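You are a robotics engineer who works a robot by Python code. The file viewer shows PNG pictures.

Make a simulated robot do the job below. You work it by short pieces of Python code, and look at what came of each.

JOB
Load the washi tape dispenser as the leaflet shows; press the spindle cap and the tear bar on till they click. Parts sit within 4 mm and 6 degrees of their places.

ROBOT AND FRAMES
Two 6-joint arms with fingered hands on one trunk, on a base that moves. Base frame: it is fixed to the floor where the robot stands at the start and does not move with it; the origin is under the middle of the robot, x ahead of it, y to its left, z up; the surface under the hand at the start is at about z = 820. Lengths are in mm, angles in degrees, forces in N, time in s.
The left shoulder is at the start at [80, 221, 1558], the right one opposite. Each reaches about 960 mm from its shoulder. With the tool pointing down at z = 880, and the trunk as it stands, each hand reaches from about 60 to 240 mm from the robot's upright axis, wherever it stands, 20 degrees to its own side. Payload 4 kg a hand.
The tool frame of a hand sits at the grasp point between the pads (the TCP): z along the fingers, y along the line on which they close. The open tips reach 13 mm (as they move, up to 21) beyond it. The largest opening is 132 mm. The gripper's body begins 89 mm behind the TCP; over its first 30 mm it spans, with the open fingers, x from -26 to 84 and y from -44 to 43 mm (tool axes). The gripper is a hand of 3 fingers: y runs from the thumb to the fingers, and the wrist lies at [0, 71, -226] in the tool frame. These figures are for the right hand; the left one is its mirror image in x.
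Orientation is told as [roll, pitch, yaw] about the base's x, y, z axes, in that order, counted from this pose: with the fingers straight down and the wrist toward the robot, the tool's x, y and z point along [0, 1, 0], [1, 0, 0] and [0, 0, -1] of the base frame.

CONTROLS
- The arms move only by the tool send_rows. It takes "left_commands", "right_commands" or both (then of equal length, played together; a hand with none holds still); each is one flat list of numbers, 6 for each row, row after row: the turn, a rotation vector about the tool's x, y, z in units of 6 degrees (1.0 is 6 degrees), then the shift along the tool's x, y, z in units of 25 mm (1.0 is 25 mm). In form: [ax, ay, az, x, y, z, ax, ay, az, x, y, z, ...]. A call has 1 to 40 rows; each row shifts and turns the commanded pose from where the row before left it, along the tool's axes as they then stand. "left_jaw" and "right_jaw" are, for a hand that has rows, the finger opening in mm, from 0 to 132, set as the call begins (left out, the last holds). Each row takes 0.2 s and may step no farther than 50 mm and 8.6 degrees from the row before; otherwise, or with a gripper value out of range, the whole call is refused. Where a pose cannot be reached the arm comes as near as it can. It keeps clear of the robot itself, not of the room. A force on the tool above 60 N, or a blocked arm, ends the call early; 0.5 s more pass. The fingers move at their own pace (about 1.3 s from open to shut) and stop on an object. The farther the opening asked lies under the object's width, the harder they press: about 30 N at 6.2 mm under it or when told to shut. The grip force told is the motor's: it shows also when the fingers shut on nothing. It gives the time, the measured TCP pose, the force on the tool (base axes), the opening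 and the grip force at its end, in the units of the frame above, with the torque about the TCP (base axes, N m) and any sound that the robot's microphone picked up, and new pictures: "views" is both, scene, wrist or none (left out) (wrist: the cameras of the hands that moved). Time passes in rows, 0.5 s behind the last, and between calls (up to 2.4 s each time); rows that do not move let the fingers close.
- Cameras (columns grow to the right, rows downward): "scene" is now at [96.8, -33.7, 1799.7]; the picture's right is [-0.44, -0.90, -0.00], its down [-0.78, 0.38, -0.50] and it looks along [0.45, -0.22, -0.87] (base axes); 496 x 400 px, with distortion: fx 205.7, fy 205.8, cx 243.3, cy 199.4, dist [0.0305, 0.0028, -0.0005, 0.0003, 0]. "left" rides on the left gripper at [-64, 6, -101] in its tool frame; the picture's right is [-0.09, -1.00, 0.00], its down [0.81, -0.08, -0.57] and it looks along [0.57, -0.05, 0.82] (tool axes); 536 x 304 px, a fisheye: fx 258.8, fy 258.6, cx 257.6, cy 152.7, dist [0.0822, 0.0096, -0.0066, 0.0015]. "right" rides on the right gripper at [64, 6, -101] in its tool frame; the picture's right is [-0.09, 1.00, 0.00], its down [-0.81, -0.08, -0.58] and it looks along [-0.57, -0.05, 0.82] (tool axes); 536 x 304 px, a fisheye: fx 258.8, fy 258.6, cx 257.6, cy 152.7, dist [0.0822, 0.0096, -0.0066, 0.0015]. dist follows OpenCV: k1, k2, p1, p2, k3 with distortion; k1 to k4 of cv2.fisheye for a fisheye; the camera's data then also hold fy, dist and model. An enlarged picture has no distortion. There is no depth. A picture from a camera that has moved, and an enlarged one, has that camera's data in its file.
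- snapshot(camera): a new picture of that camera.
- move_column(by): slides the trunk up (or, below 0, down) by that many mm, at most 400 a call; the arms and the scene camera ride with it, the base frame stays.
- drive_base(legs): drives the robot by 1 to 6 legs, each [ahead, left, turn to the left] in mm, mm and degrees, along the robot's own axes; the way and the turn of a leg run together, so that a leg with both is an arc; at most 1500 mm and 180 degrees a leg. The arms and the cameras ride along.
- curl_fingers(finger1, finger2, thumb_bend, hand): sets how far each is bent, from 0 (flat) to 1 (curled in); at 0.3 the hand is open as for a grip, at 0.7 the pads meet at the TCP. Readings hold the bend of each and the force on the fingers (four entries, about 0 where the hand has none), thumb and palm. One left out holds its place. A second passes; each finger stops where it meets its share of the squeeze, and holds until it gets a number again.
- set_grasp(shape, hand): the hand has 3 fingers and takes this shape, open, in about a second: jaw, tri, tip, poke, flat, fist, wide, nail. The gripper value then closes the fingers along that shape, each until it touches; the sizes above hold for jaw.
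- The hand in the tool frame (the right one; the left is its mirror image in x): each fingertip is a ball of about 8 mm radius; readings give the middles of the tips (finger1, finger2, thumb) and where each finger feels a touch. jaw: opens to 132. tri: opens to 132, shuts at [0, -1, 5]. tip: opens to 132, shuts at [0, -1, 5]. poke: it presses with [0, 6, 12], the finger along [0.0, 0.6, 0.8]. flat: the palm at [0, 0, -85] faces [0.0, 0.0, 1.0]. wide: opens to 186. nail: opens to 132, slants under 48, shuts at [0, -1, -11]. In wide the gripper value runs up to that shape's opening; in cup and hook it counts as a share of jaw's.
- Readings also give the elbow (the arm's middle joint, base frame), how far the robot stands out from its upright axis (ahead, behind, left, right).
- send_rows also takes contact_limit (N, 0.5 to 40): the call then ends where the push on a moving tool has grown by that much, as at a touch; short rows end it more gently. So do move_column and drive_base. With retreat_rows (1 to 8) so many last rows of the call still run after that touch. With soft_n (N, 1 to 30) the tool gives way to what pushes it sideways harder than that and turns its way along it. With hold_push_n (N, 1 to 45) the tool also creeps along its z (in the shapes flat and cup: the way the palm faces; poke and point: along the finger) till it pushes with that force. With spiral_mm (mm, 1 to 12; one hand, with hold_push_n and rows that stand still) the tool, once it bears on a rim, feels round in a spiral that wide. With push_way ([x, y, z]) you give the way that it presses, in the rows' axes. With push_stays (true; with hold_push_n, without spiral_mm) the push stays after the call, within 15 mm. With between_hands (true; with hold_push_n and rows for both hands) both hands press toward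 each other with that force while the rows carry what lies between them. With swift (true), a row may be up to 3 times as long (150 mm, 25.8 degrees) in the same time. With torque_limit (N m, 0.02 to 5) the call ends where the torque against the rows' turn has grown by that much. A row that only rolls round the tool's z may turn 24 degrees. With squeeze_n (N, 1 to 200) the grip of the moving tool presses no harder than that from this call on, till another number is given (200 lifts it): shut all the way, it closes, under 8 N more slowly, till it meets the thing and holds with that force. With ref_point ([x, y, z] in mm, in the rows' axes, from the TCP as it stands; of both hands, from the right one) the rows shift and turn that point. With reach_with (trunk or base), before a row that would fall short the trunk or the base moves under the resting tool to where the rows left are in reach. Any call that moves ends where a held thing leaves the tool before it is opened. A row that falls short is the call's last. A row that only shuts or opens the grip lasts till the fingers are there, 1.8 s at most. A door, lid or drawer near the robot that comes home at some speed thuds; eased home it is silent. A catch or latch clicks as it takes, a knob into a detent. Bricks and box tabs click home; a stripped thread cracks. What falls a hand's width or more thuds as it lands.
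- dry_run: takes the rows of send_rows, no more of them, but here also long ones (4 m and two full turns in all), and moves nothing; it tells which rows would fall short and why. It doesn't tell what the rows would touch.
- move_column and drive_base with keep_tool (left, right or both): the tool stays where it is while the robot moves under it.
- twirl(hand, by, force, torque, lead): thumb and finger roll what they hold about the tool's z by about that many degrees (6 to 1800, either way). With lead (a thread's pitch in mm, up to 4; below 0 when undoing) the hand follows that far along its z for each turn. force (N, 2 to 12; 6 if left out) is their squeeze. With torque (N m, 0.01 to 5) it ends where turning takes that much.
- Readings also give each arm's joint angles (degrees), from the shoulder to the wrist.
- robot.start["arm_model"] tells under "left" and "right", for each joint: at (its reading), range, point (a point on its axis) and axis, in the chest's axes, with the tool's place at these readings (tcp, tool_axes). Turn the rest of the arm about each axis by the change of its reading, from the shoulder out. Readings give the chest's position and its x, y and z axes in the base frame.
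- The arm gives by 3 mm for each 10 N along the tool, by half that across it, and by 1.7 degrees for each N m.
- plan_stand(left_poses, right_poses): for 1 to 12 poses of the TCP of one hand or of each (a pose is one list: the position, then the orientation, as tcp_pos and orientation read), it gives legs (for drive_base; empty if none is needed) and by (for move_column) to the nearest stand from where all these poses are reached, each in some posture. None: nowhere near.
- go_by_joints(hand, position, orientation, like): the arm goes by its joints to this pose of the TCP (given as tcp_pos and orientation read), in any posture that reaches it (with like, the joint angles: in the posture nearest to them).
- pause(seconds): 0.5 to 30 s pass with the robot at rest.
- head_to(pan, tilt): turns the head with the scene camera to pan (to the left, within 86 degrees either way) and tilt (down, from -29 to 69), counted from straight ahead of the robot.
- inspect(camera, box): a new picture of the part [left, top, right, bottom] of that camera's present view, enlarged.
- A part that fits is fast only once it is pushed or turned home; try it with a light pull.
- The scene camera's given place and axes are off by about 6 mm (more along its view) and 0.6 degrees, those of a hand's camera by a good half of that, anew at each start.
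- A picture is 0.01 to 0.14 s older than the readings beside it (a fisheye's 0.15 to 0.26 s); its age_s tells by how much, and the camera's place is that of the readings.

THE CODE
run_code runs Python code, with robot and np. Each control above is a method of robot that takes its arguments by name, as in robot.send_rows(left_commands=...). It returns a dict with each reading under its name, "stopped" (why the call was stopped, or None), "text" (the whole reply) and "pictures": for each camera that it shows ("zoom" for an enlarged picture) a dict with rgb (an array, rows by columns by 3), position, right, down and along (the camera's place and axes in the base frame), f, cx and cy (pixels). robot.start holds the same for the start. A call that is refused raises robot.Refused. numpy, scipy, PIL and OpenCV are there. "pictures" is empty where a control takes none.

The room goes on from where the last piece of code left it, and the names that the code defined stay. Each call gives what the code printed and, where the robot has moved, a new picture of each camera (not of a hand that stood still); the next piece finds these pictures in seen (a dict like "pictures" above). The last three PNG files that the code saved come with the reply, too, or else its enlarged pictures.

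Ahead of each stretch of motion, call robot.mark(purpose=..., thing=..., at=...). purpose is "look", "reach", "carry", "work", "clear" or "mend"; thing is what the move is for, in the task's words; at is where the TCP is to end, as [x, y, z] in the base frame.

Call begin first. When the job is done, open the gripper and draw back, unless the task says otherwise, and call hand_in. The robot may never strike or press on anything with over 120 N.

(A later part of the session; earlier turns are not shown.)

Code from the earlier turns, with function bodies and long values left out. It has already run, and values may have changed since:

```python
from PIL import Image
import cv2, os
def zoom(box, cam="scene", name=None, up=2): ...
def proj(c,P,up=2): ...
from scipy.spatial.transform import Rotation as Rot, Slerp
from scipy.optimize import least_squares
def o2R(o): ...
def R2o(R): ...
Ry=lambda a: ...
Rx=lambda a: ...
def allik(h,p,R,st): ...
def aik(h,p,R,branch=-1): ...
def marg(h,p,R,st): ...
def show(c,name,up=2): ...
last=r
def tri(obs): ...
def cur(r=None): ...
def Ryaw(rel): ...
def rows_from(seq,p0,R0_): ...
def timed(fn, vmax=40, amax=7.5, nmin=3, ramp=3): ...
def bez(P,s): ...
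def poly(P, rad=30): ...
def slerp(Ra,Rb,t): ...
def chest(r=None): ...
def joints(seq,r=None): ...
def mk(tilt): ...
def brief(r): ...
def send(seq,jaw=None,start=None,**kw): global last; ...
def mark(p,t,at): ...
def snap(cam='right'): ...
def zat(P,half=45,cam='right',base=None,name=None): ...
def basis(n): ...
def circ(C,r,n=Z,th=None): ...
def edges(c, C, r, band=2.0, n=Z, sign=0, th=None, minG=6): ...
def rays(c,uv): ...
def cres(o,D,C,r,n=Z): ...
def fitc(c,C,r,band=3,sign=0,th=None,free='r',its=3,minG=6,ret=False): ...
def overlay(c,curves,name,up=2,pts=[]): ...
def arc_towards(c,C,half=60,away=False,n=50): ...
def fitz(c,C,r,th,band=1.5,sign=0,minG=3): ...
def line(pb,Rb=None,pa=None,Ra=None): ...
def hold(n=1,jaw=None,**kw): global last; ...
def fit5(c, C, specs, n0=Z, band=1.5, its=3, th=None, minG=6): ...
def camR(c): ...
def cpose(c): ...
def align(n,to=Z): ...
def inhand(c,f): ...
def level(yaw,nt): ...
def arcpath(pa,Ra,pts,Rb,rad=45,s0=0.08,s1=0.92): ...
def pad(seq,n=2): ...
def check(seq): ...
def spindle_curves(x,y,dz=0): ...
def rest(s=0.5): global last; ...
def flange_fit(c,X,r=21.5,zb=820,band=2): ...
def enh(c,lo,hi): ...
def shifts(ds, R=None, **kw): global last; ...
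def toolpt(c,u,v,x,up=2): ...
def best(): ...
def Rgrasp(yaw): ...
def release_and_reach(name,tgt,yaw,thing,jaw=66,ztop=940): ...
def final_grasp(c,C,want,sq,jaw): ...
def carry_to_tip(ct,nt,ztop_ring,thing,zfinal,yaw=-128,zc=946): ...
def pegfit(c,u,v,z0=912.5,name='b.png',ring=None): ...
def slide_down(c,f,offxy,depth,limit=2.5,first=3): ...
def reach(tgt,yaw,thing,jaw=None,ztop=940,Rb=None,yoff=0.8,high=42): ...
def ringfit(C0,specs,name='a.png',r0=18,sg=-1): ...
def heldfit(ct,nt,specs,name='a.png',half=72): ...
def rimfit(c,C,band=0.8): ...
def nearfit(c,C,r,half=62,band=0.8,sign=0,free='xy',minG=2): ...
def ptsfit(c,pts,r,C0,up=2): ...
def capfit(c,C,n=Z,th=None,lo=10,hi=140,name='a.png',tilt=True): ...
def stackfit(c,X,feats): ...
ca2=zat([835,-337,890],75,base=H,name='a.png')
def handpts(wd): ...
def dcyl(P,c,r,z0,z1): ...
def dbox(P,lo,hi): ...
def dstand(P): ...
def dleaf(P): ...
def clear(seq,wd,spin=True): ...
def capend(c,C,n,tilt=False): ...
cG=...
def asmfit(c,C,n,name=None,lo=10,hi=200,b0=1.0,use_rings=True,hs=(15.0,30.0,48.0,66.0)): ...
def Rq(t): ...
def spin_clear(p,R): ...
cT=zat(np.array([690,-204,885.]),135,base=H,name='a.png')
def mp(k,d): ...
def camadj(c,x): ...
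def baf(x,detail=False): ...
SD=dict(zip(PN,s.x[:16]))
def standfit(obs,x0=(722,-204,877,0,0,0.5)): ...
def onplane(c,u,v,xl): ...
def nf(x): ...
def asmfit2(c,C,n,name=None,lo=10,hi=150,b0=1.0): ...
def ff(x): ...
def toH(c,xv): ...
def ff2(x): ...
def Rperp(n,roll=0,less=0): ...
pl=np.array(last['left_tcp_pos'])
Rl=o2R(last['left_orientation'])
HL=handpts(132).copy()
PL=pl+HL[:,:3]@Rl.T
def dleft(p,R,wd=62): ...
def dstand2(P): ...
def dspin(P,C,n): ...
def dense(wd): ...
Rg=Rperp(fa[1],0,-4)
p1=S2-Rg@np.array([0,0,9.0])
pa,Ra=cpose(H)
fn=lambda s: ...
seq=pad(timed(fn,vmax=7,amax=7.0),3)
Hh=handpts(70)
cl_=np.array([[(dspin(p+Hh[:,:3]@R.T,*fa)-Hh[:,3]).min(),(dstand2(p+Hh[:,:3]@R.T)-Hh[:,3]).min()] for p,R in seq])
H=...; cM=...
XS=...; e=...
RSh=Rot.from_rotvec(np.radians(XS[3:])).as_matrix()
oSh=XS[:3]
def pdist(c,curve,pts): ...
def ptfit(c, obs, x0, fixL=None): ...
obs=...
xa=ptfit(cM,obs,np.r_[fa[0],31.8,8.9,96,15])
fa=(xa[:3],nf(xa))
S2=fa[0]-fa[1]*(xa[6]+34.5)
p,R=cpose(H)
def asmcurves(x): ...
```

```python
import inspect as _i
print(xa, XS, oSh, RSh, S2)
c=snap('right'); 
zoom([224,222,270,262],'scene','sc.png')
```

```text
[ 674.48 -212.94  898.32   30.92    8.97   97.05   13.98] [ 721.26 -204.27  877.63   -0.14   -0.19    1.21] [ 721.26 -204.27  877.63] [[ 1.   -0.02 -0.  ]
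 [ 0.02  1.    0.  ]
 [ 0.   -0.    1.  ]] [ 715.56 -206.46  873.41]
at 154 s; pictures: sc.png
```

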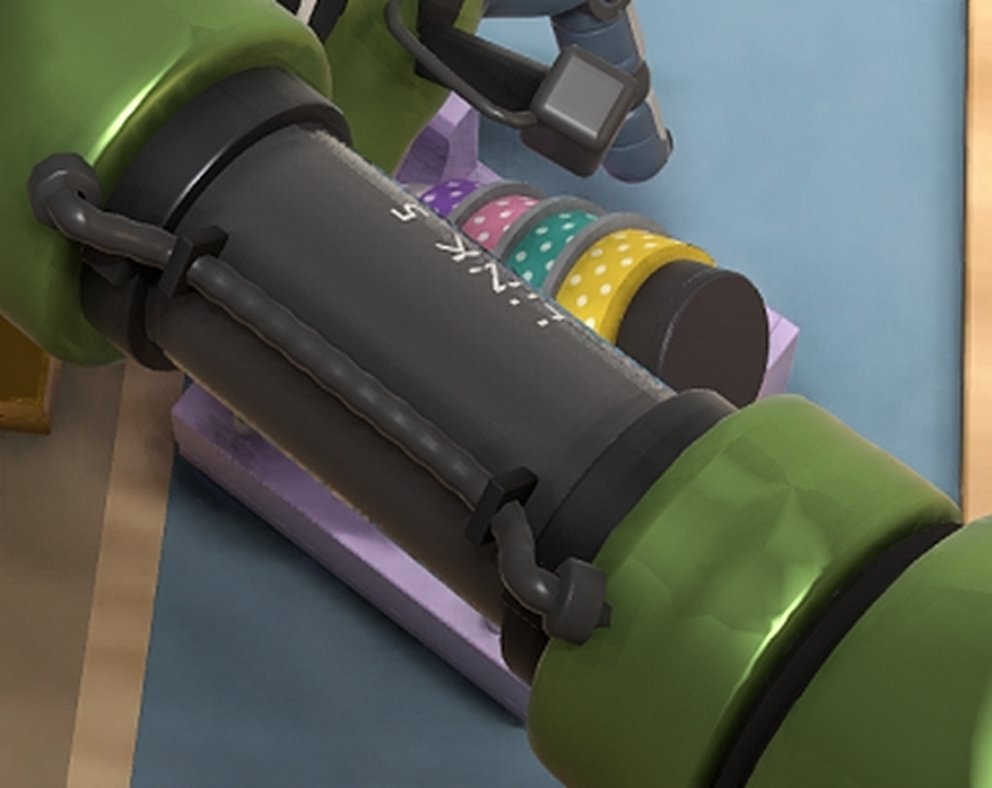

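```python
c=snap('right'); show(c,'r0.png')
overlay(enh(c,10,220),asmcurves(xa),'r1.png')
print(cpose(c)[0],R2o(cpose(c)[1]), cpose(H)[0] if isinstance(H,dict) else H)
```

```text
[ 720.48 -205.72  882.73] [27.69 -0.06 98.87] [ 720.48 -205.72  882.73]
at 154 s; pictures: r0.png, r1.png
```

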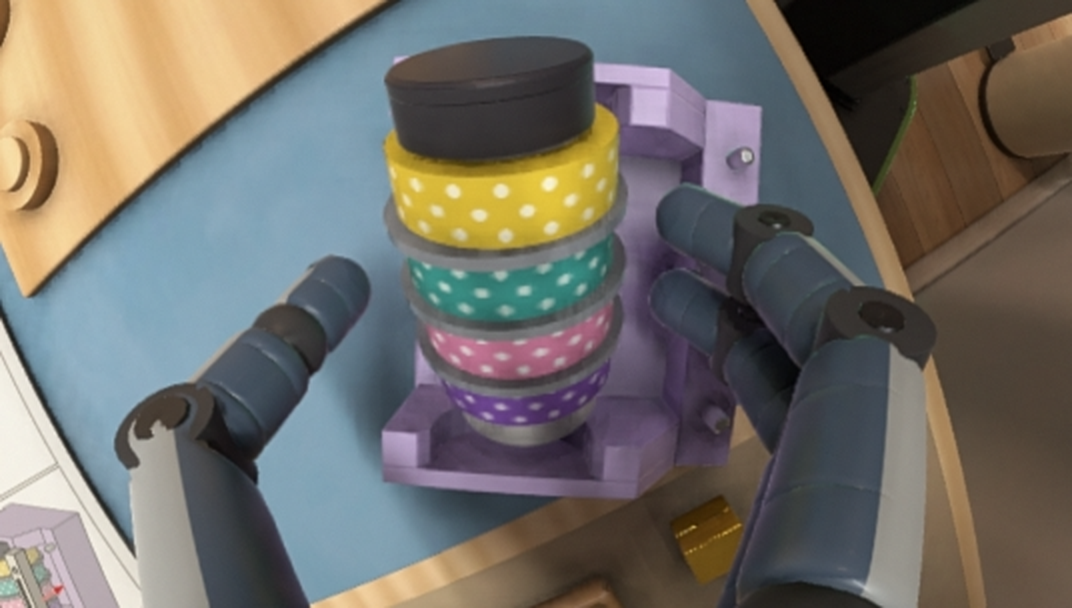

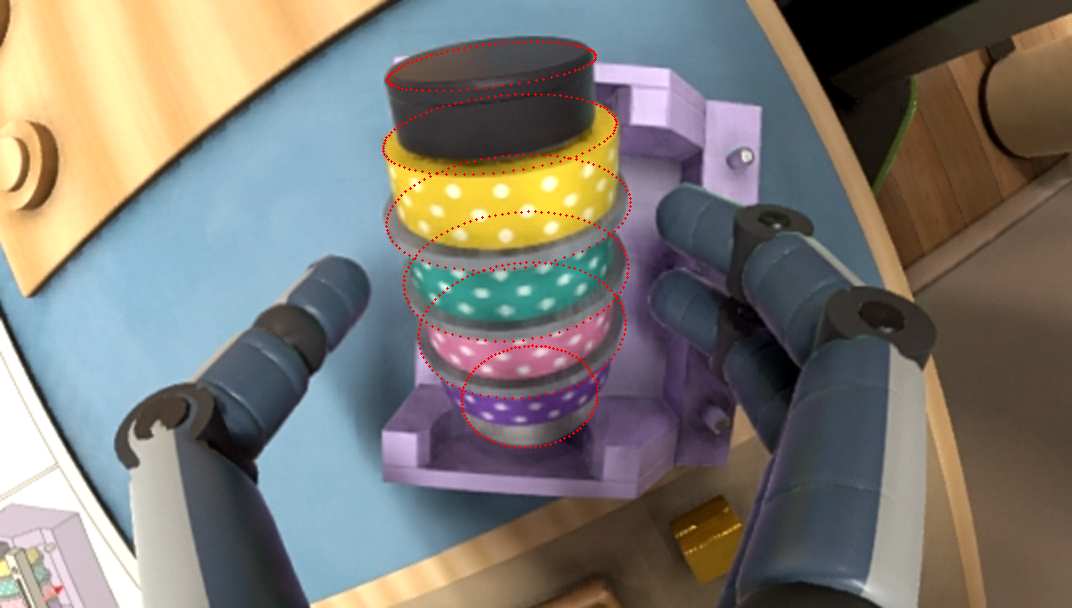

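```python
p,R=cpose(c); Cc=xa[:3]; nn=nf(xa)
for wd in (66,62,60,58,56):
  for dy in (0,-1.5,-3):
    out=[]
    for dz in (0,5,10,15,21.5):
        pp=p+R@np.array([0,dy*dz/21.5,dz]); hp=handpts(wd); P=pp+hp[:,:3]@R.T
        ds=dstand2(P)-hp[:,3]; dp=dspin(P,Cc,nn)-hp[:,3]
        out.append((round(ds.min(),1),round(dp.min(),1)))
    print(wd,dy,out)
pp=p+R@np.array([0,-1.5,21.5])
for wd in (60,50,44,38):
    hp=handpts(wd); P=pp+hp[:,:3]@R.T
    print(wd,[ (round((dstand2(P)-hp[:,3])[i:i+15].min(),1),round((dspin(P,Cc,nn)-hp[:,3])[i:i+15].min(),1)) for i in (0,15,30)], 'tips in stand',[(P[i]-oSh)@RSh for i in (0,15,30)])
```

```text
66 0 [(np.float64(11.0), np.float64(5.3)), (np.float64(7.4), np.float64(4.9)), (np.float64(4.4), np.float64(5.2)), (np.float64(2.3), np.float64(6.0)), (np.float64(-0.4), np.float64(7.9))]
66 -1.5 [(np.float64(11.0), np.float64(5.3)), (np.float64(7.6), np.float64(5.0)), (np.float64(4.9), np.float64(5.1)), (np.float64(3.3), np.float64(5.6)), (np.float64(1.1), np.float64(6.9))]
66 -3 [(np.float64(11.0), np.float64(5.3)), (np.float64(7.8), np.float64(4.7)), (np.float64(5.4), np.float64(4.4)), (np.float64(4.1), np.float64(4.7)), (np.float64(2.2), np.float64(5.5))]
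62 0 [(np.float64(12.0), np.float64(3.3)), (np.float64(8.7), np.float64(2.9)), (np.float64(5.9), np.float64(3.2)), (np.float64(3.8), np.float64(4.0)), (np.float64(1.0), np.float64(6.0))]
62 -1.5 [(np.float64(12.0), np.float64(3.3)), (np.float64(8.9), np.float64(3.1)), (np.float64(6.5), np.float64(3.2)), (np.float64(4.6), np.float64(3.8)), (np.float64(2.1), np.float64(5.1))]
62 -3 [(np.float64(12.0), np.float64(3.3)), (np.float64(9.1), np.float64(2.8)), (np.float64(7.1), np.float64(2.5)), (np.float64(5.4), np.float64(2.9)), (np.float64(3.0), np.float64(3.8))]
60 0 [(np.float64(12.6), np.float64(2.3)), (np.float64(9.3), np.float64(1.9)), (np.float64(6.7), np.float64(2.2)), (np.float64(4.4), np.float64(3.1)), (np.float64(1.5), np.float64(5.1))]
60 -1.5 [(np.float64(12.6), np.float64(2.3)), (np.float64(9.6), np.float64(2.2)), (np.float64(7.3), np.float64(2.3)), (np.float64(5.2), np.float64(2.9)), (np.float64(2.6), np.float64(4.2))]
60 -3 [(np.float64(12.6), np.float64(2.3)), (np.float64(9.8), np.float64(1.8)), (np.float64(7.9), np.float64(1.6)), (np.float64(6.1), np.float64(2.0)), (np.float64(3.2), np.float64(2.9))]
58 0 [(np.float64(13.2), np.float64(1.3)), (np.float64(10.0), np.float64(0.9)), (np.float64(7.6), np.float64(1.2)), (np.float64(5.1), np.float64(2.1)), (np.float64(2.0), np.float64(4.1))]
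58 -1.5 [(np.float64(13.2), np.float64(1.3)), (np.float64(10.3), np.float64(1.2)), (np.float64(8.2), np.float64(1.3)), (np.float64(5.9), np.float64(2.1)), (np.float64(3.1), np.float64(3.4))]
58 -3 [(np.float64(13.2), np.float64(1.3)), (np.float64(10.6), np.float64(0.9)), (np.float64(8.4), np.float64(0.7)), (np.float64(6.2), np.float64(1.2)), (np.float64(3.3), np.float64(2.1))]
56 0 [(np.float64(13.8), np.float64(0.3)), (np.float64(10.8), np.float64(-0.1)), (np.float64(8.4), np.float64(0.2)), (np.float64(5.8), np.float64(1.1)), (np.float64(2.5), np.float64(3.2))]
56 -1.5 [(np.float64(13.8), np.float64(0.3)), (np.float64(10.9), np.float64(0.3)), (np.float64(8.5), np.float64(0.4)), (np.float64(6.2), np.float64(1.2)), (np.float64(3.2), np.float64(2.5))]
56 -3 [(np.float64(13.8), np.float64(0.3)), (np.float64(10.9), np.float64(-0.0)), (np.float64(8.6), np.float64(-0.2)), (np.float64(6.3), np.float64(0.3)), (np.float64(3.4), np.float64(1.3))]
60 [(np.float64(3.0), np.float64(4.7)), (np.float64(2.6), np.float64(4.2)), (np.float64(19.7), np.float64(6.5))] tips in stand [array([-28.52,  32.23, -12.58]), array([ -7.5,  35.1, -23.8]), array([ -7.74, -42.65, -18.49])]
50 [(np.float64(3.6), np.float64(0.6)), (np.float64(5.2), np.float64(0.1)), (np.float64(18.6), np.float64(1.9))] tips in stand [array([-27.85,  27.27, -12.6 ]), array([ -6.83,  30.15, -23.82]), array([ -8.4 , -37.69, -18.47])]
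44 [(np.float64(4.0), np.float64(-1.5)), (np.float64(6.2), np.float64(-2.0)), (np.float64(18.3), np.float64(-0.9))] tips in stand [array([-27.45,  24.3 , -12.61]), array([ -6.43,  27.17, -23.83]), array([ -8.8 , -34.72, -18.46])]
38 [(np.float64(4.4), np.float64(-3.2)), (np.float64(7.4), np.float64(-3.5)), (np.float64(18.4), np.float64(-3.5))] tips in stand [array([-27.05,  21.33, -12.62]), array([ -6.03,  24.2 , -23.84]), array([ -9.2 , -31.74, -18.45])]
at 154 s; pictures: none, as the robot has not moved
```

```python
p,R=cpose(c); d=R@np.array([-1.5,0,13.0])
mark('mend','loaded spindle',p+d)
r=shifts([d*0.3,d*0.35,d*0.25,d*0.1],R,jaw=63,contact_limit=3)
if not r['stopped']:
    G0=snap()
    r=hold(4,jaw=44,squeeze_n=9)
    G1=snap(); show(G0,'g0.png'); show(G1,'g1.png')
    print(cpose(G0)[0],cpose(G1)[0], p+d)
```

```text
t 154.7 stopped None 
 tcp [716.2, -208.0, 869.8] ori [27.7, -0.1, 99.0] F [-0.3, -0.7, 0.3] T [0.0, -0.01, 0.0] 
 width 62.5 grip 0.1 tips [[11.7, 38.8, 4.3], [-12.3, 38.7, 5.4], [0.6, -41.1, 3.8]] ff [0.0, 0.0, 0.0, 0.0, 0.0, 0.0] 
 q [-21.8, 1.3, 0.0, 75.9, -44.8, -93.2, -108.4] chest [459.6, 131.6, 1558.1]
  > right joints allow a turn about the tool's z of: [30.0, -60.0]
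t 156.7 stopped None 
 tcp [716.0, -207.5, 869.7] ori [27.7, -0.1, 99.1] F [0.0, 1.5, -1.3] T [0.02, 0.0, 0.04] 
 width 40.8 grip 1.1 tips [[12.3, 29.2, 5.2], [-12.1, 28.5, 5.3], [0.1, -29.0, 4.6]] ff [0.8, 1.0, 0.0, 0.0, 0.6, 0.0] 
 q [-21.9, 1.3, 0.0, 75.9, -44.8, -93.2, -108.4] chest [459.4, 131.8, 1558.1]
  > right_mean force: [-0.67, 0.62, -0.02]
  > right_touch: [[12.2, 24.8, 3.3], [-14.6, 24.6, 5.5], [2.4, -24.9, 1.9]]
  > right joints allow a turn about the tool's z of: [30.0, -60.0]
[ 715.02 -207.4   871.12] [ 714.78 -206.9   871.02] [ 715.82 -206.43  870.52]
at 157 s; pictures: scene, right, g0.png, g1.png
```

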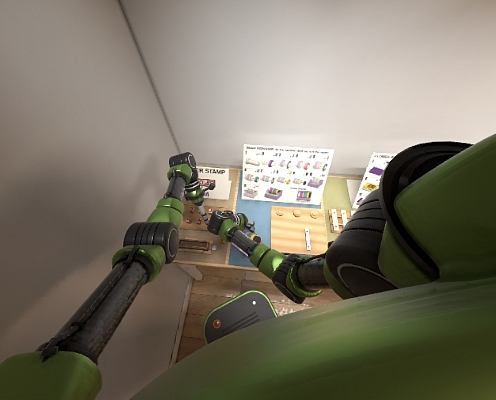

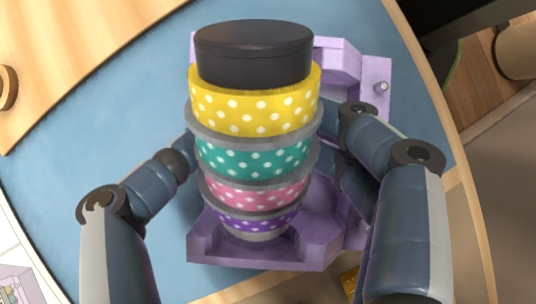

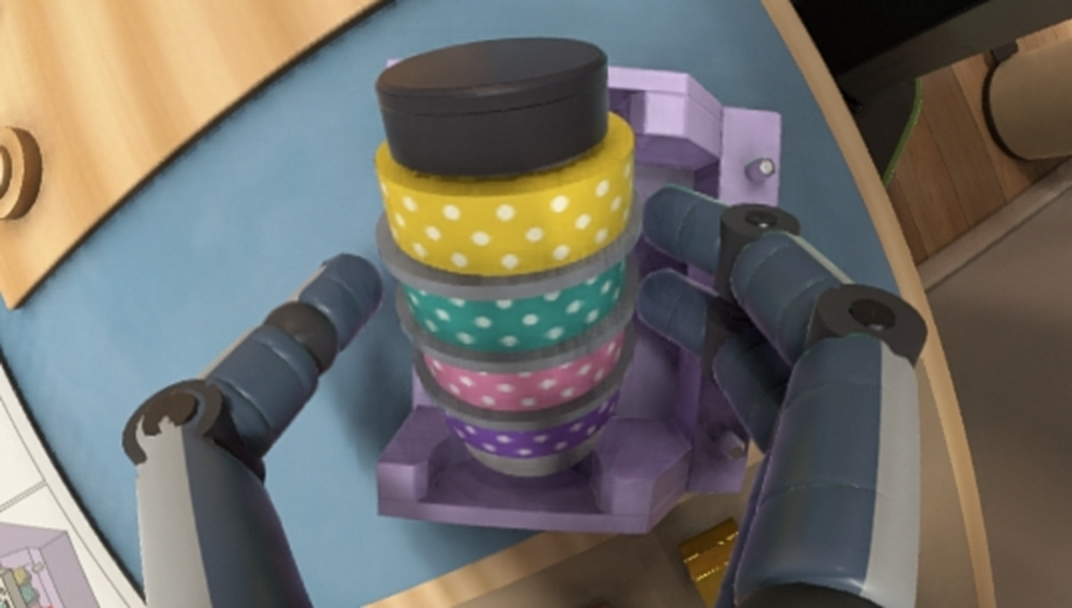

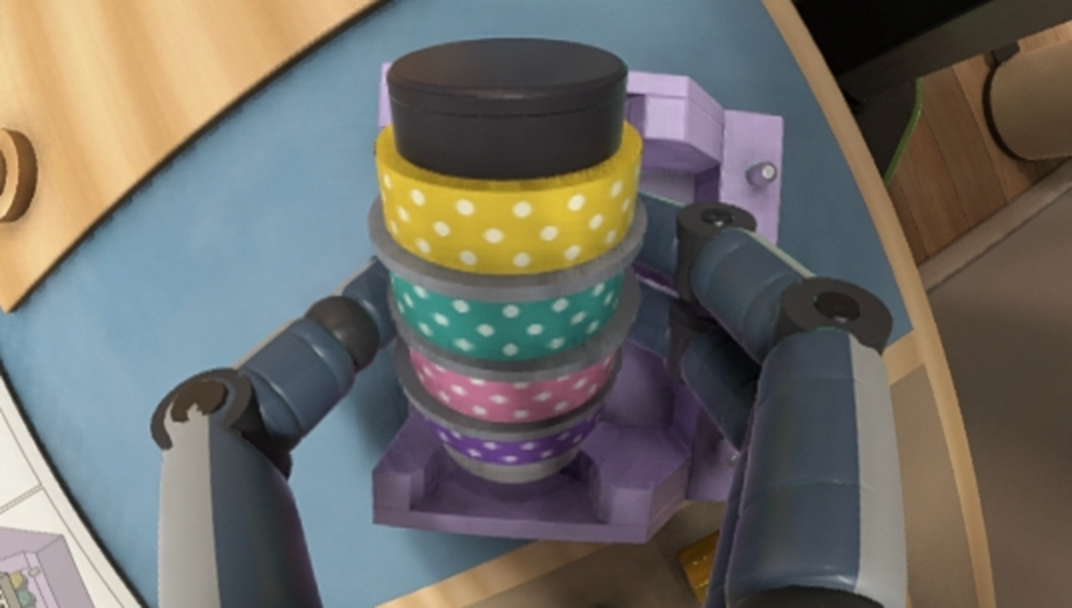

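```python
r=rest(0.5)
G2=snap(); show(G2,'g2.png')
show(enh(G2,0,170),'g2e.png')
zs=zoom([224,222,270,262],'scene','sc.png')
```

```text
t 157.2 stopped None 
 tcp [716.2, -207.7, 869.8] ori [27.7, -0.1, 99.0] F [-0.8, 1.3, -0.3] T [0.02, 0.02, 0.01] 
 width 41.5 grip 0.8 tips [[12.3, 29.2, 5.2], [-12.1, 28.5, 5.3], [0.1, -29.0, 4.6]] ff [0.3, 0.9, 0.0, 0.0, 0.3, 0.1] 
 q [-21.8, 1.3, 0.0, 75.9, -44.8, -93.2, -108.4] chest [459.5, 131.6, 1558.1]
  > right_mean force: [-0.36, 0.63, -0.13]
  > right_touch: [-, [-14.9, 24.7, 5.3], [1.8, -24.9, 2.9]]
at 157 s; pictures: scene, g2.png, g2e.png, sc.png
```

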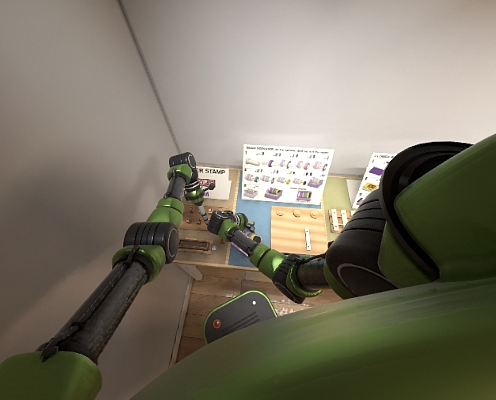

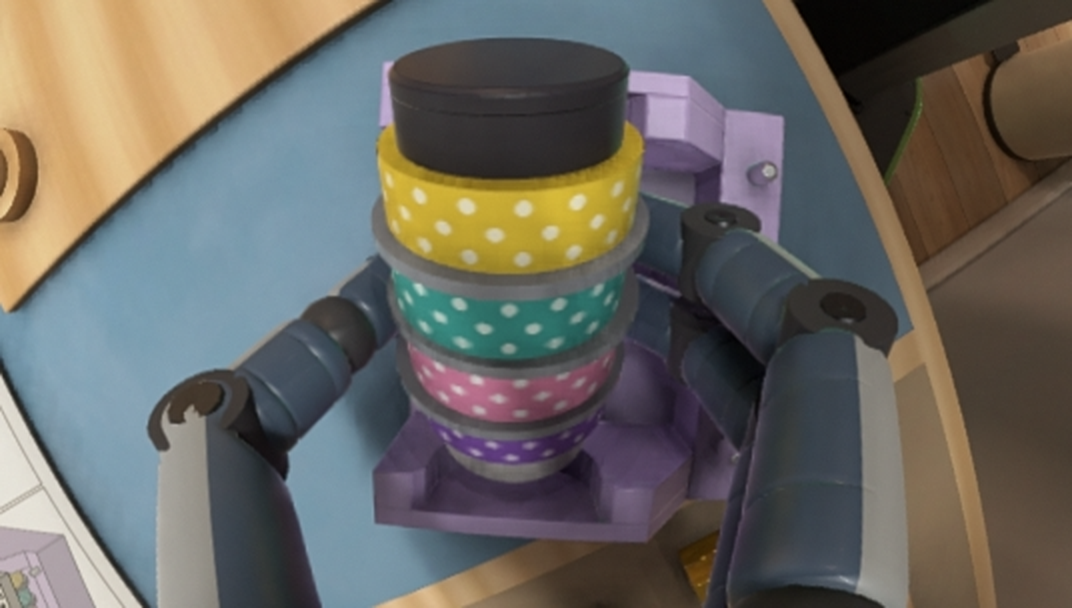

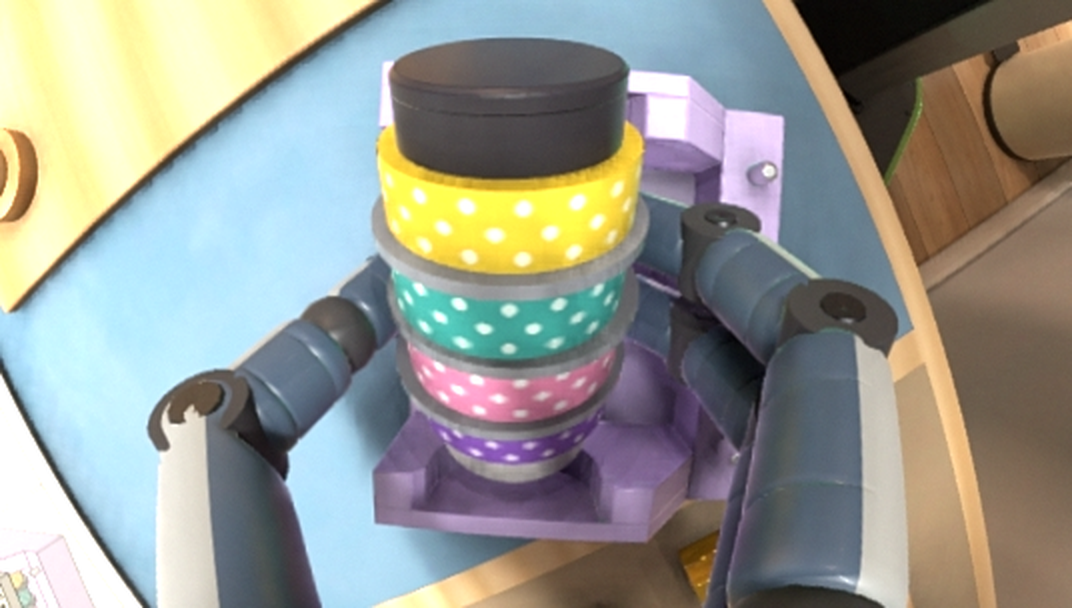

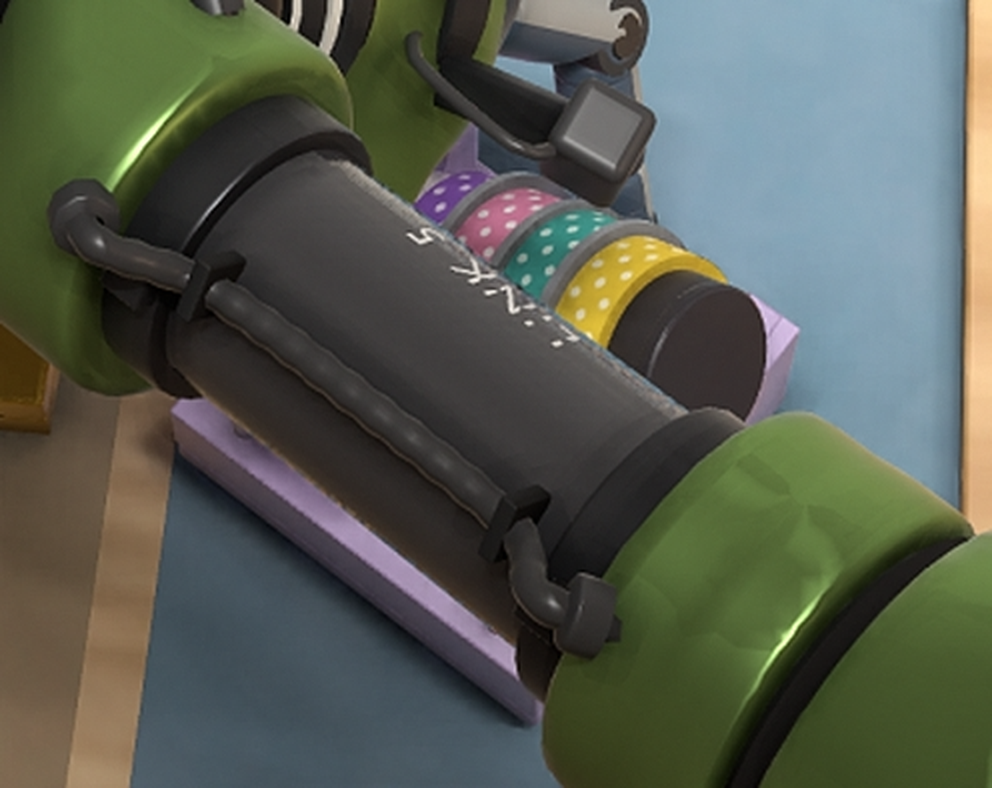

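```python
obs=[(0,21,1.0,[(389,76),(395,86),(420,93),(460,97),(510,97),(560,94),(600,87),(622,79),(630,70)]),
     (1.2,19.85,1.0,[(420,50),(460,41),(505,38),(550,39),(600,48)]),
     ('fl',21,1.0,[(515,482),(470,473),(560,468),(579,452),(448,454)]),
     (-15,24.85,0.3,[(377,150),(642,143),(510,187),(430,178),(600,173)])]
xb=ptfit(G2,obs,[674,-208,898,26,2,97,14],fixL=97)
overlay(enh(G2,0,200),asmcurves(xb),'o.png')
p,R=cpose(G2); n_=nf(xb); S2b=xb[:3]-n_*48.5
print('S2 in tool',R.T@(S2b-p),'axis',R.T@n_)
print('in stand: cap rim',(xb[:3]-oSh)@RSh,'flange',(xb[:3]-97*n_-oSh)@RSh)
```

```text
fit [ 673.78 -209.91  899.86   31.53    3.43   97.     12.29] mean px 0.7854075831929477
S2 in tool [ 1.55 -0.34 -3.01] axis [ 0.99  0.08 -0.07]
in stand: cap rim [-47.51  -4.69  22.38] flange [ 34.94  -1.37 -28.61]
at 157 s; pictures: o.png
```

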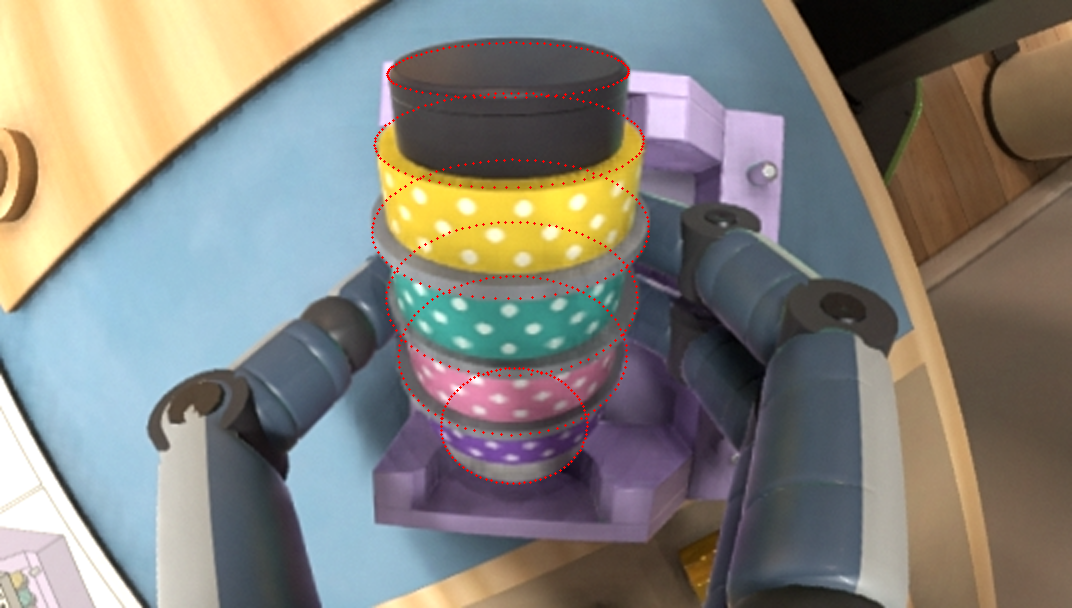

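```python
r=hold(3,jaw=35,squeeze_n=9)
G3=snap(); show(enh(G3,0,200),'g3.png')
```

```text
t 158.2 stopped None 
 tcp [715.9, -207.5, 869.4] ori [27.7, -0.1, 99.1] F [-1.1, 0.9, 0.9] T [0.02, 0.0, 0.03] 
 width 39.2 grip 6.4 tips [[12.1, 26.3, 5.7], [-12.0, 27.9, 3.8], [-0.3, -27.0, 4.4]] ff [2.6, 3.5, 0.0, 0.0, 5.4, 0.0] 
 q [-21.9, 1.3, 0.0, 75.9, -44.8, -93.2, -108.3] chest [459.5, 131.7, 1558.1]
  > right_mean force: [-1.12, 0.84, -0.12]
  > right_touch: [[11.8, 23.8, 3.5], [-12.1, 24.1, 3.0], [0.7, -23.3, 2.7]]
  > right joints allow a turn about the tool's z of: [30.0, -60.0]
at 158 s; pictures: scene, g3.png
```

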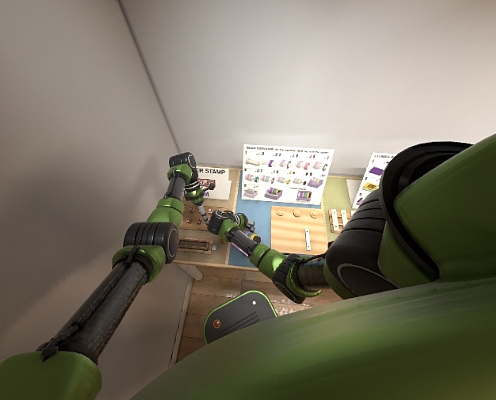

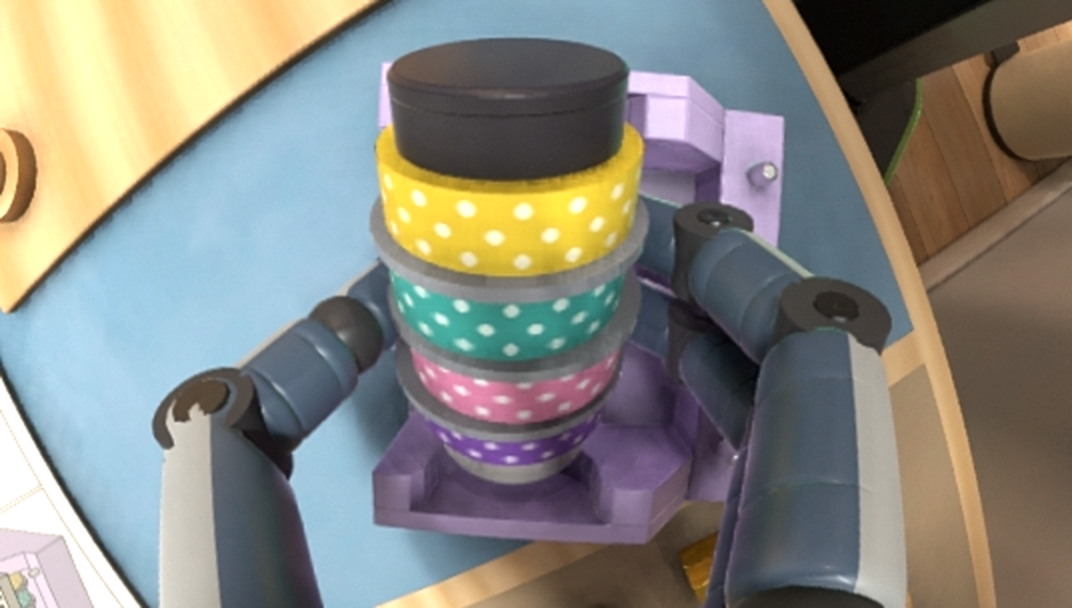

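```python
r=hold(3,jaw=26,squeeze_n=14)
G4=snap(); show(enh(G4,0,200),'g4.png')
overlay(enh(G4,0,200),asmcurves(xb),'o.png')
```

```text
t 159.0 stopped None 
 tcp [715.9, -207.5, 869.4] ori [27.7, -0.1, 99.1] F [-0.6, 0.5, -0.4] T [-0.01, -0.01, 0.0] 
 width 37.9 grip 9.7 tips [[12.1, 26.3, 5.7], [-12.0, 27.9, 3.8], [0.0, -26.4, 4.6]] ff [3.8, 5.1, 0.1, 0.0, 8.0, 0.0] 
 q [-21.8, 1.3, 0.0, 75.9, -44.8, -93.2, -108.4] chest [459.5, 131.7, 1558.1]
  > right_mean force: [-1.16, 0.93, 0.13]
  > right_touch: [[12.1, 24.4, 2.7], [-12.0, 23.8, 3.8], [0.0, -23.1, 3.3]]
  > right joints allow a turn about the tool's z of: [30.0, -60.0]
at 159 s; pictures: scene, g4.png, o.png
```

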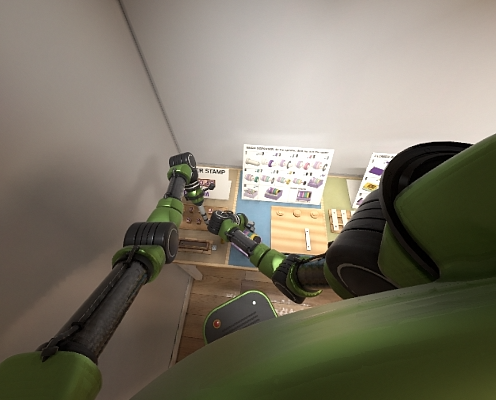

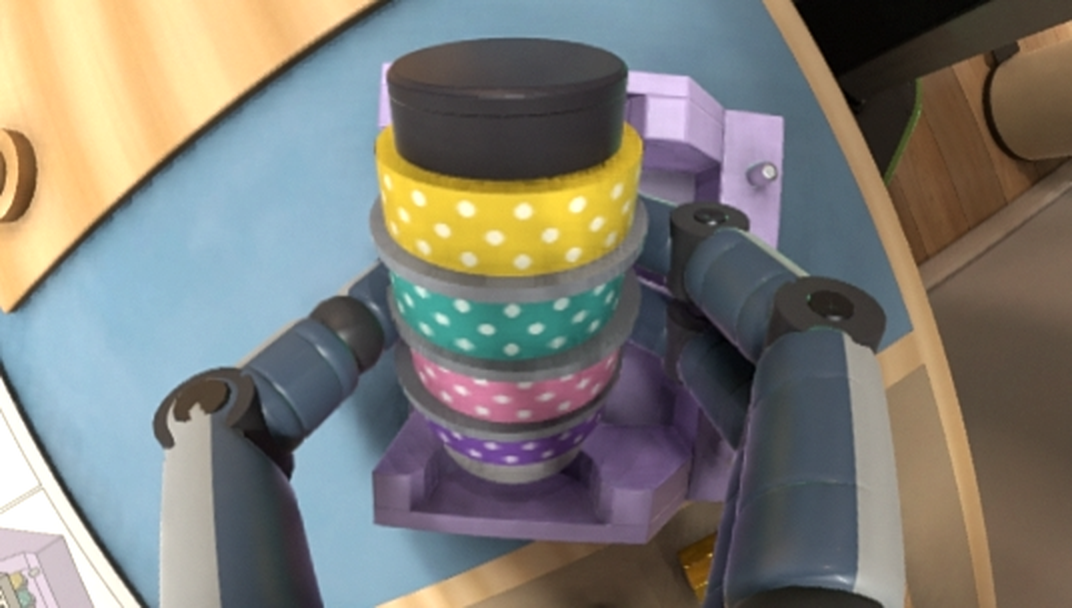

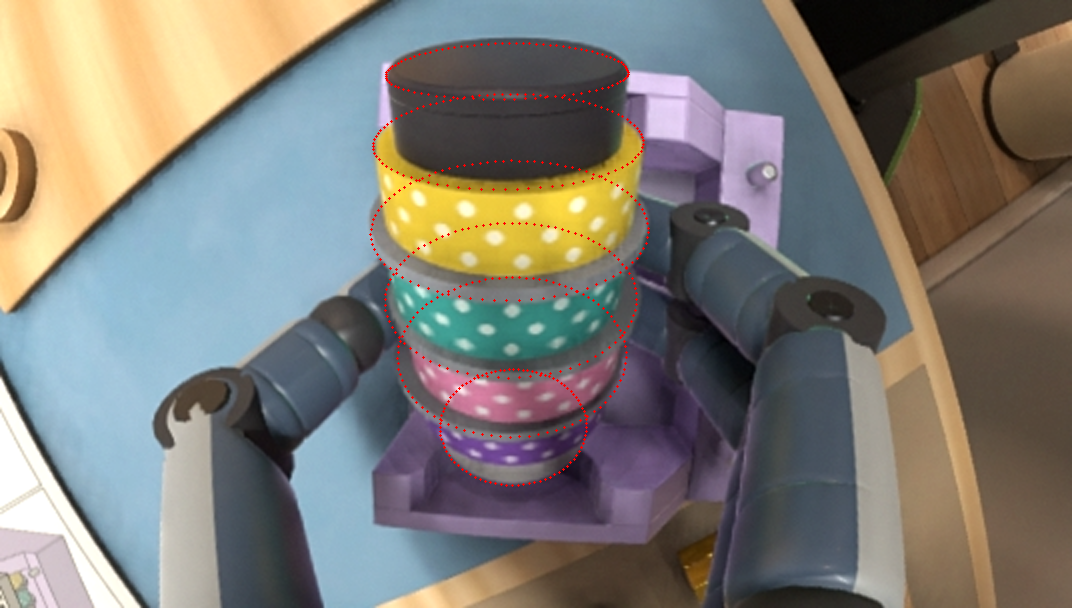

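```python
print(SD)
keys=[s+k for s in 'AB' for k in ['ob','of','pb','pf','ib','if','lpb','lpf','lib','lif','qpb','qpf','qib','qif','wo','wi','wii','pin','foot','flb','flf']]
def standdraw(c,X,name,lo=0,hi=220,up=2,lab=True):
    Rs=Rot.from_rotvec(np.radians(X[3:])).as_matrix()
    im=cv2.resize(enh(c,lo,hi)['rgb'].astype(np.uint8),None,fx=up,fy=up,interpolation=cv2.INTER_CUBIC)
    for k in keys:
        u,v=proj(c,X[:3]+Rs@mp(k,SD),up)[0]
        if abs(u)<5000 and abs(v)<5000:
            cv2.drawMarker(im,(int(round(u)),int(round(v))),(255,0,0),cv2.MARKER_CROSS,7,1)
            if lab: cv2.putText(im,k[1:],(int(u)+4,int(v)-3),cv2.FONT_HERSHEY_PLAIN,0.8,(255,255,0),1)
    Image.fromarray(im).save(name)
standdraw(G4,XS,'o.png')
```

```text
{'L': np.float64(54.90568649373524), 'Lp': np.float64(49.96202423814073), 'Li': np.float64(40.03122692869514), 'yb': np.float64(-33.85462006002108), 'yf': np.float64(33.97178156359934), 'yp': np.float64(24.297537286036132), 'yq': np.float64(21.52391795963193), 'zq': np.float64(-3.8433482158151944), 'yw': np.float64(49.97761754919101), 'yo': np.float64(67.24028117345757), 'zf': np.float64(-22.06126740453089), 'zfl': np.float64(-45.310078311470626), 'px': np.float64(37.95231921550951), 'py': np.float64(59.95598570422619), 'pz': np.float64(-13.060858584227919), 'zb': np.float64(-54.998169316181155)}
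at 159 s; pictures: o.png
```

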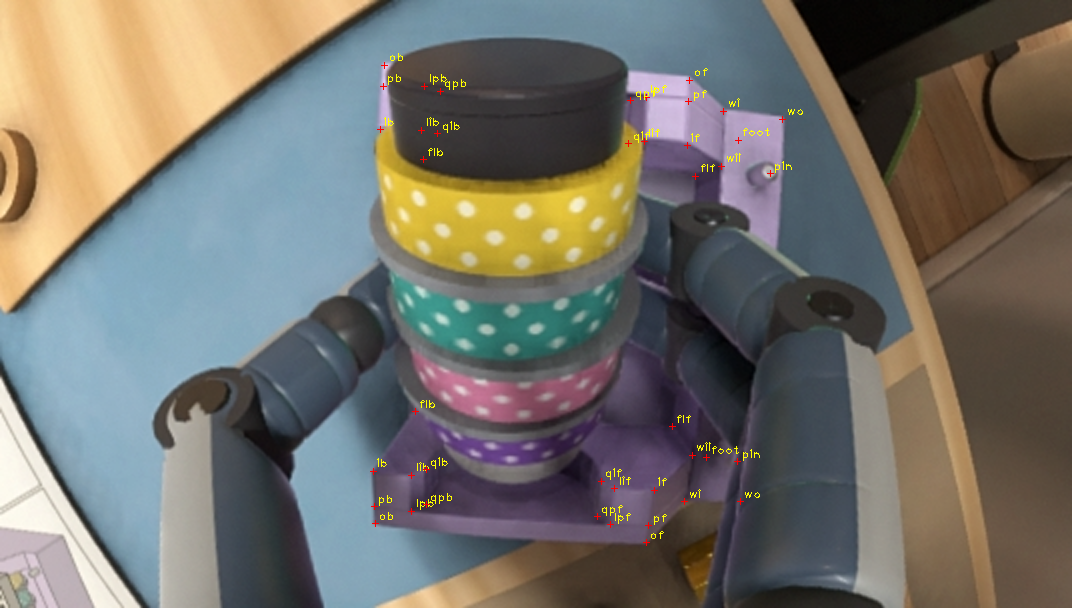

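```python
p4,R4=cpose(G4)
p2_,R2_=cpose(G2)
n_=nf(xb); S2t=R2_.T@(xb[:3]-48.5*n_-p2_); nt=R2_.T@n_
S2w=p4+R4@S2t; nw=R4@nt
def dsolid(Q):
    x=np.abs(Q[:,0]); y=Q[:,1]; z=Q[:,2]; Qa=np.c_[x,y,z]
    plate=dbox(Qa,[50,-34,-55],[55,34,0]); floor=dbox(Qa,[-1,-34,-55],[55,67,-45.3]); fw=dbox(Qa,[-1,50,-55],[55,67,-22])
    wall=dbox(Qa,[40,-34,-55],[50,42,0])
    pk=np.where(z>-11.4,21.5-np.abs(y),21.5-np.hypot(y,z+11.4))
    wall=np.where(pk>0,np.where(wall>0,np.hypot(wall,pk),pk),wall)
    return np.minimum.reduce([plate,floor,fw,wall])
def spinpts(S,n):
    out=[]
    for h,rr in [(49.7,19.85),(48.5,21),(45,21),(42,21),(39,21),(36,21),(35,24.85),(19.5,28.1),(0,28.1),(-19.5,28.1),(-35,24.85),(-37,21),(-43,21),(-48.5,21)]:
        out.append(circ(S+n*h,rr,n,np.linspace(0,2*np.pi,72,endpoint=False)))
    return out
Sq0=(S2w-oSh)@RSh; print('start',Sq0)
nend=RSh@np.array([-1.,0,0])
dRot=align(nw,nend); Rend=dRot@R4; print('end ori',R2o(Rend))
Sq1=np.array([0.6,0,25.0])
def sm(a,b,s): u=np.clip((s-a)/(b-a),0,1); return u*u*(3-2*u)
def liftfn(s):
    R=slerp(R4,Rend,np.clip((s-0.08)/0.82,0,1))
    q=np.array([Sq0[0]+(Sq1[0]-Sq0[0])*sm(0.5,1.0,s),Sq0[1]+(Sq1[1]-Sq0[1])*sm(0.05,0.6,s),Sq0[2]+(Sq1[2]+1.5*np.sin(np.pi*s)-Sq0[2])*(1-(1-s)**1.3)])
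    return oSh+RSh@q-R@S2t,R
for s in np.linspace(0,1,11):
    p,R=liftfn(s); S=p+R@S2t; n=R@nt; PP=spinpts(S,n)
    dc=min(dsolid((P-oSh)@RSh).min() for P in PP[:7]); df=min(dsolid((P-oSh)@RSh).min() for P in PP[7:])
    hp=handpts(38); P=p+hp[:,:3]@R.T
    print(round(s,1),(S-oSh)@RSh,'tilt %.1f cap %.1f flange %.1f hand %.1f'%(np.degrees(np.arcsin(n[2])),dc,df,(dstand2(P)-hp[:,3]).min()))
seq=timed(liftfn,vmax=5,amax=4.5,ramp=3); J=check(seq); print(J[[0,-1]])
```

```text
start [-6.6  -2.87 -3.52]
end ori [-3.84  3.46 96.04]
0.0 [-6.6  -2.87 -3.52] tilt 31.5 cap -0.8 flange -1.6 hand 8.2
0.1 [-6.6  -2.81  0.19] tilt 30.8 cap 0.6 flange 0.3 hand 8.3
0.2 [-6.6  -2.35  3.89] tilt 26.9 cap 0.9 flange 0.5 hand 8.6
0.3 [-6.6  -1.63  7.51] tilt 23.0 cap 1.4 flange 0.5 hand 9.2
0.4 [-6.6  -0.86 11.01] tilt 19.2 cap 2.1 flange 0.7 hand 10.3
0.5 [-6.6  -0.25 14.31] tilt 15.3 cap 3.0 flange 0.7 hand 11.5
0.6 [-5.85 -0.   17.33] tilt 11.4 cap 4.9 flange 1.3 hand 13.6
0.7 [-4.07  0.   20.  ] tilt 7.5 cap 5.1 flange 4.1 hand 16.5
0.8 [-1.93  0.   22.25] tilt 3.7 cap 4.6 flange 4.8 hand 19.7
0.9 [-0.15  0.   24.01] tilt -0.2 cap 3.3 flange 3.4 hand 22.4
1.0 [ 0.6  0.  25. ] tilt -0.2 cap 4.5 flange 4.1 hand 23.5
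rows 10 margins [ 85.49  49.05  45.18 119.29  21.86  63.19] err 0.0049111253930227755 min|q6| 75.74136216667887
[[ -21.51    1.24   76.12  -44.71  -93.14 -108.81    0.  ]
 [ -19.95  -16.95  101.82  -43.29  -75.74  -92.03    0.  ]]
at 159 s; pictures: none, as the robot has not moved
```

```python
seq=timed(liftfn,vmax=4.5,amax=4,ramp=3)
mark('mend','loaded spindle',seq[-1][0])
r=send(pad(seq,3),start=(p4,R4),contact_limit=8)
G5=snap(); show(enh(G5,0,220),'g5.png')
p5,R5=cpose(G5); print(p5,seq[-1][0],R2o(R5))
standdraw(G5,XS,'o.png')
```

```text
t 162.0 stopped None 
 tcp [724.0, -205.9, 898.3] ori [-4.0, 3.5, 96.1] F [-0.6, 0.7, -2.1] T [0.0, 0.01, -0.01] 
 width 37.3 grip 14.4 tips [[12.2, 26.2, 5.0], [-12.9, 26.3, 4.9], [-0.4, -26.5, 3.8]] ff [5.3, 6.8, 0.0, 0.0, 12.7, 0.0] 
 q [-20.1, -17.0, 0.0, 101.8, -43.5, -75.6, -91.7] chest [459.1, 131.5, 1558.1]
  > right_mean force: [0.24, -0.12, -1.48]
  > right_touch: [[12.5, 22.9, 2.7], [-10.0, 22.7, 4.5], [0.5, -23.5, 2.6]]
  > right joints allow a turn about the tool's z of: [70.0, -60.0]
[ 724.99 -206.43  899.42] [ 723.49 -203.85  899.72] [-3.94  3.47 96.04]
at 162 s; pictures: scene, right, g5.png, o.png
```

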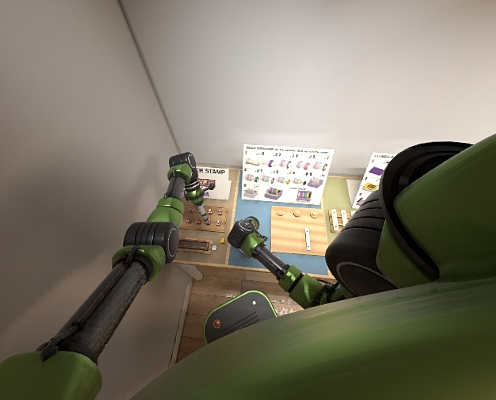

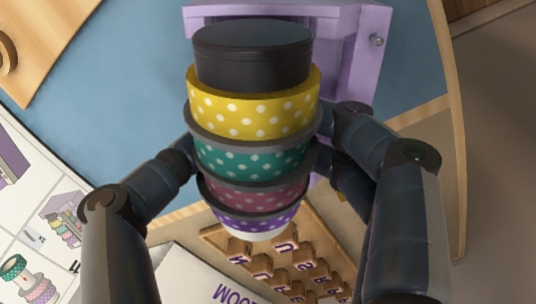

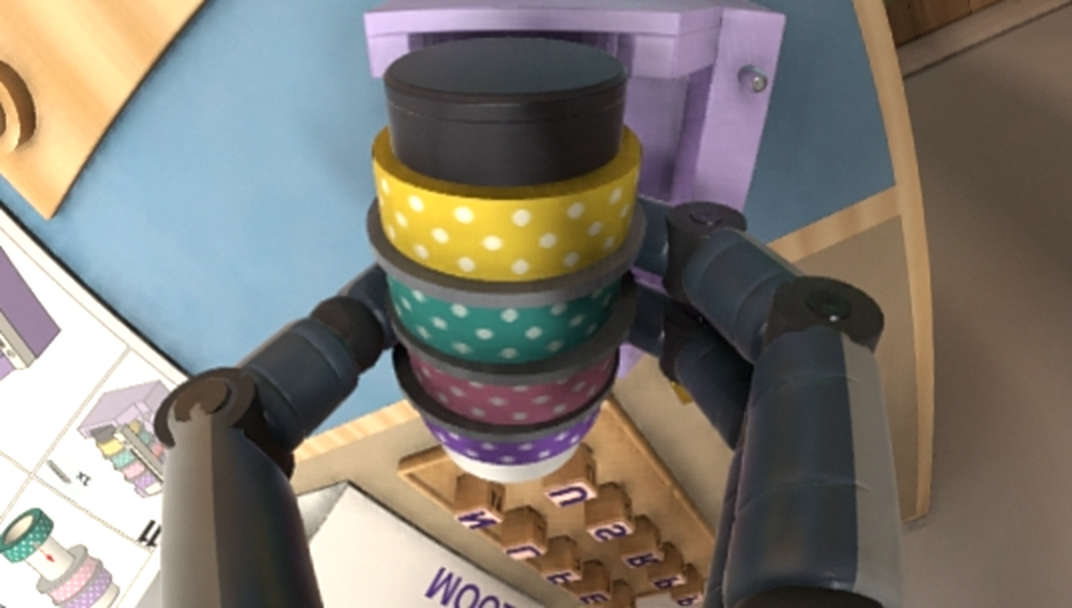

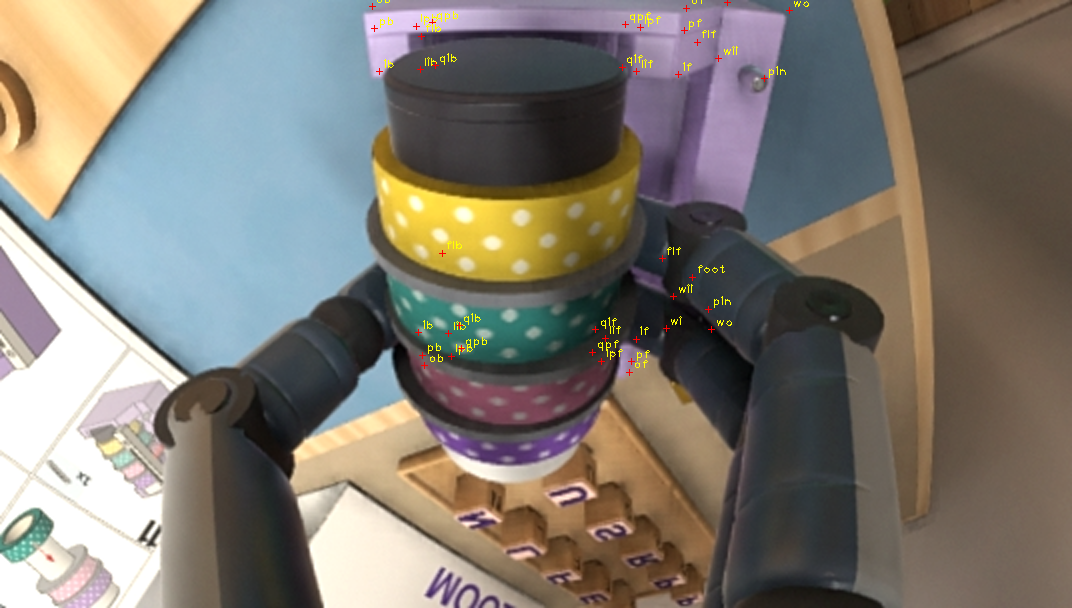

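```python
Za=zoom([175,0,400,128],'right'); show(enh(Za,0,220),'za.png')
Zb=zoom([200,150,360,250],'right'); show(enh(Zb,0,220),'zb.png')
print(Za['rgb'].shape,Za['f'],Zb['rgb'].shape,Zb['f'])
```

```text
(536, 536, 3) 526.2 (536, 536, 3) 810.8
at 162 s; pictures: za.png, zb.png
```

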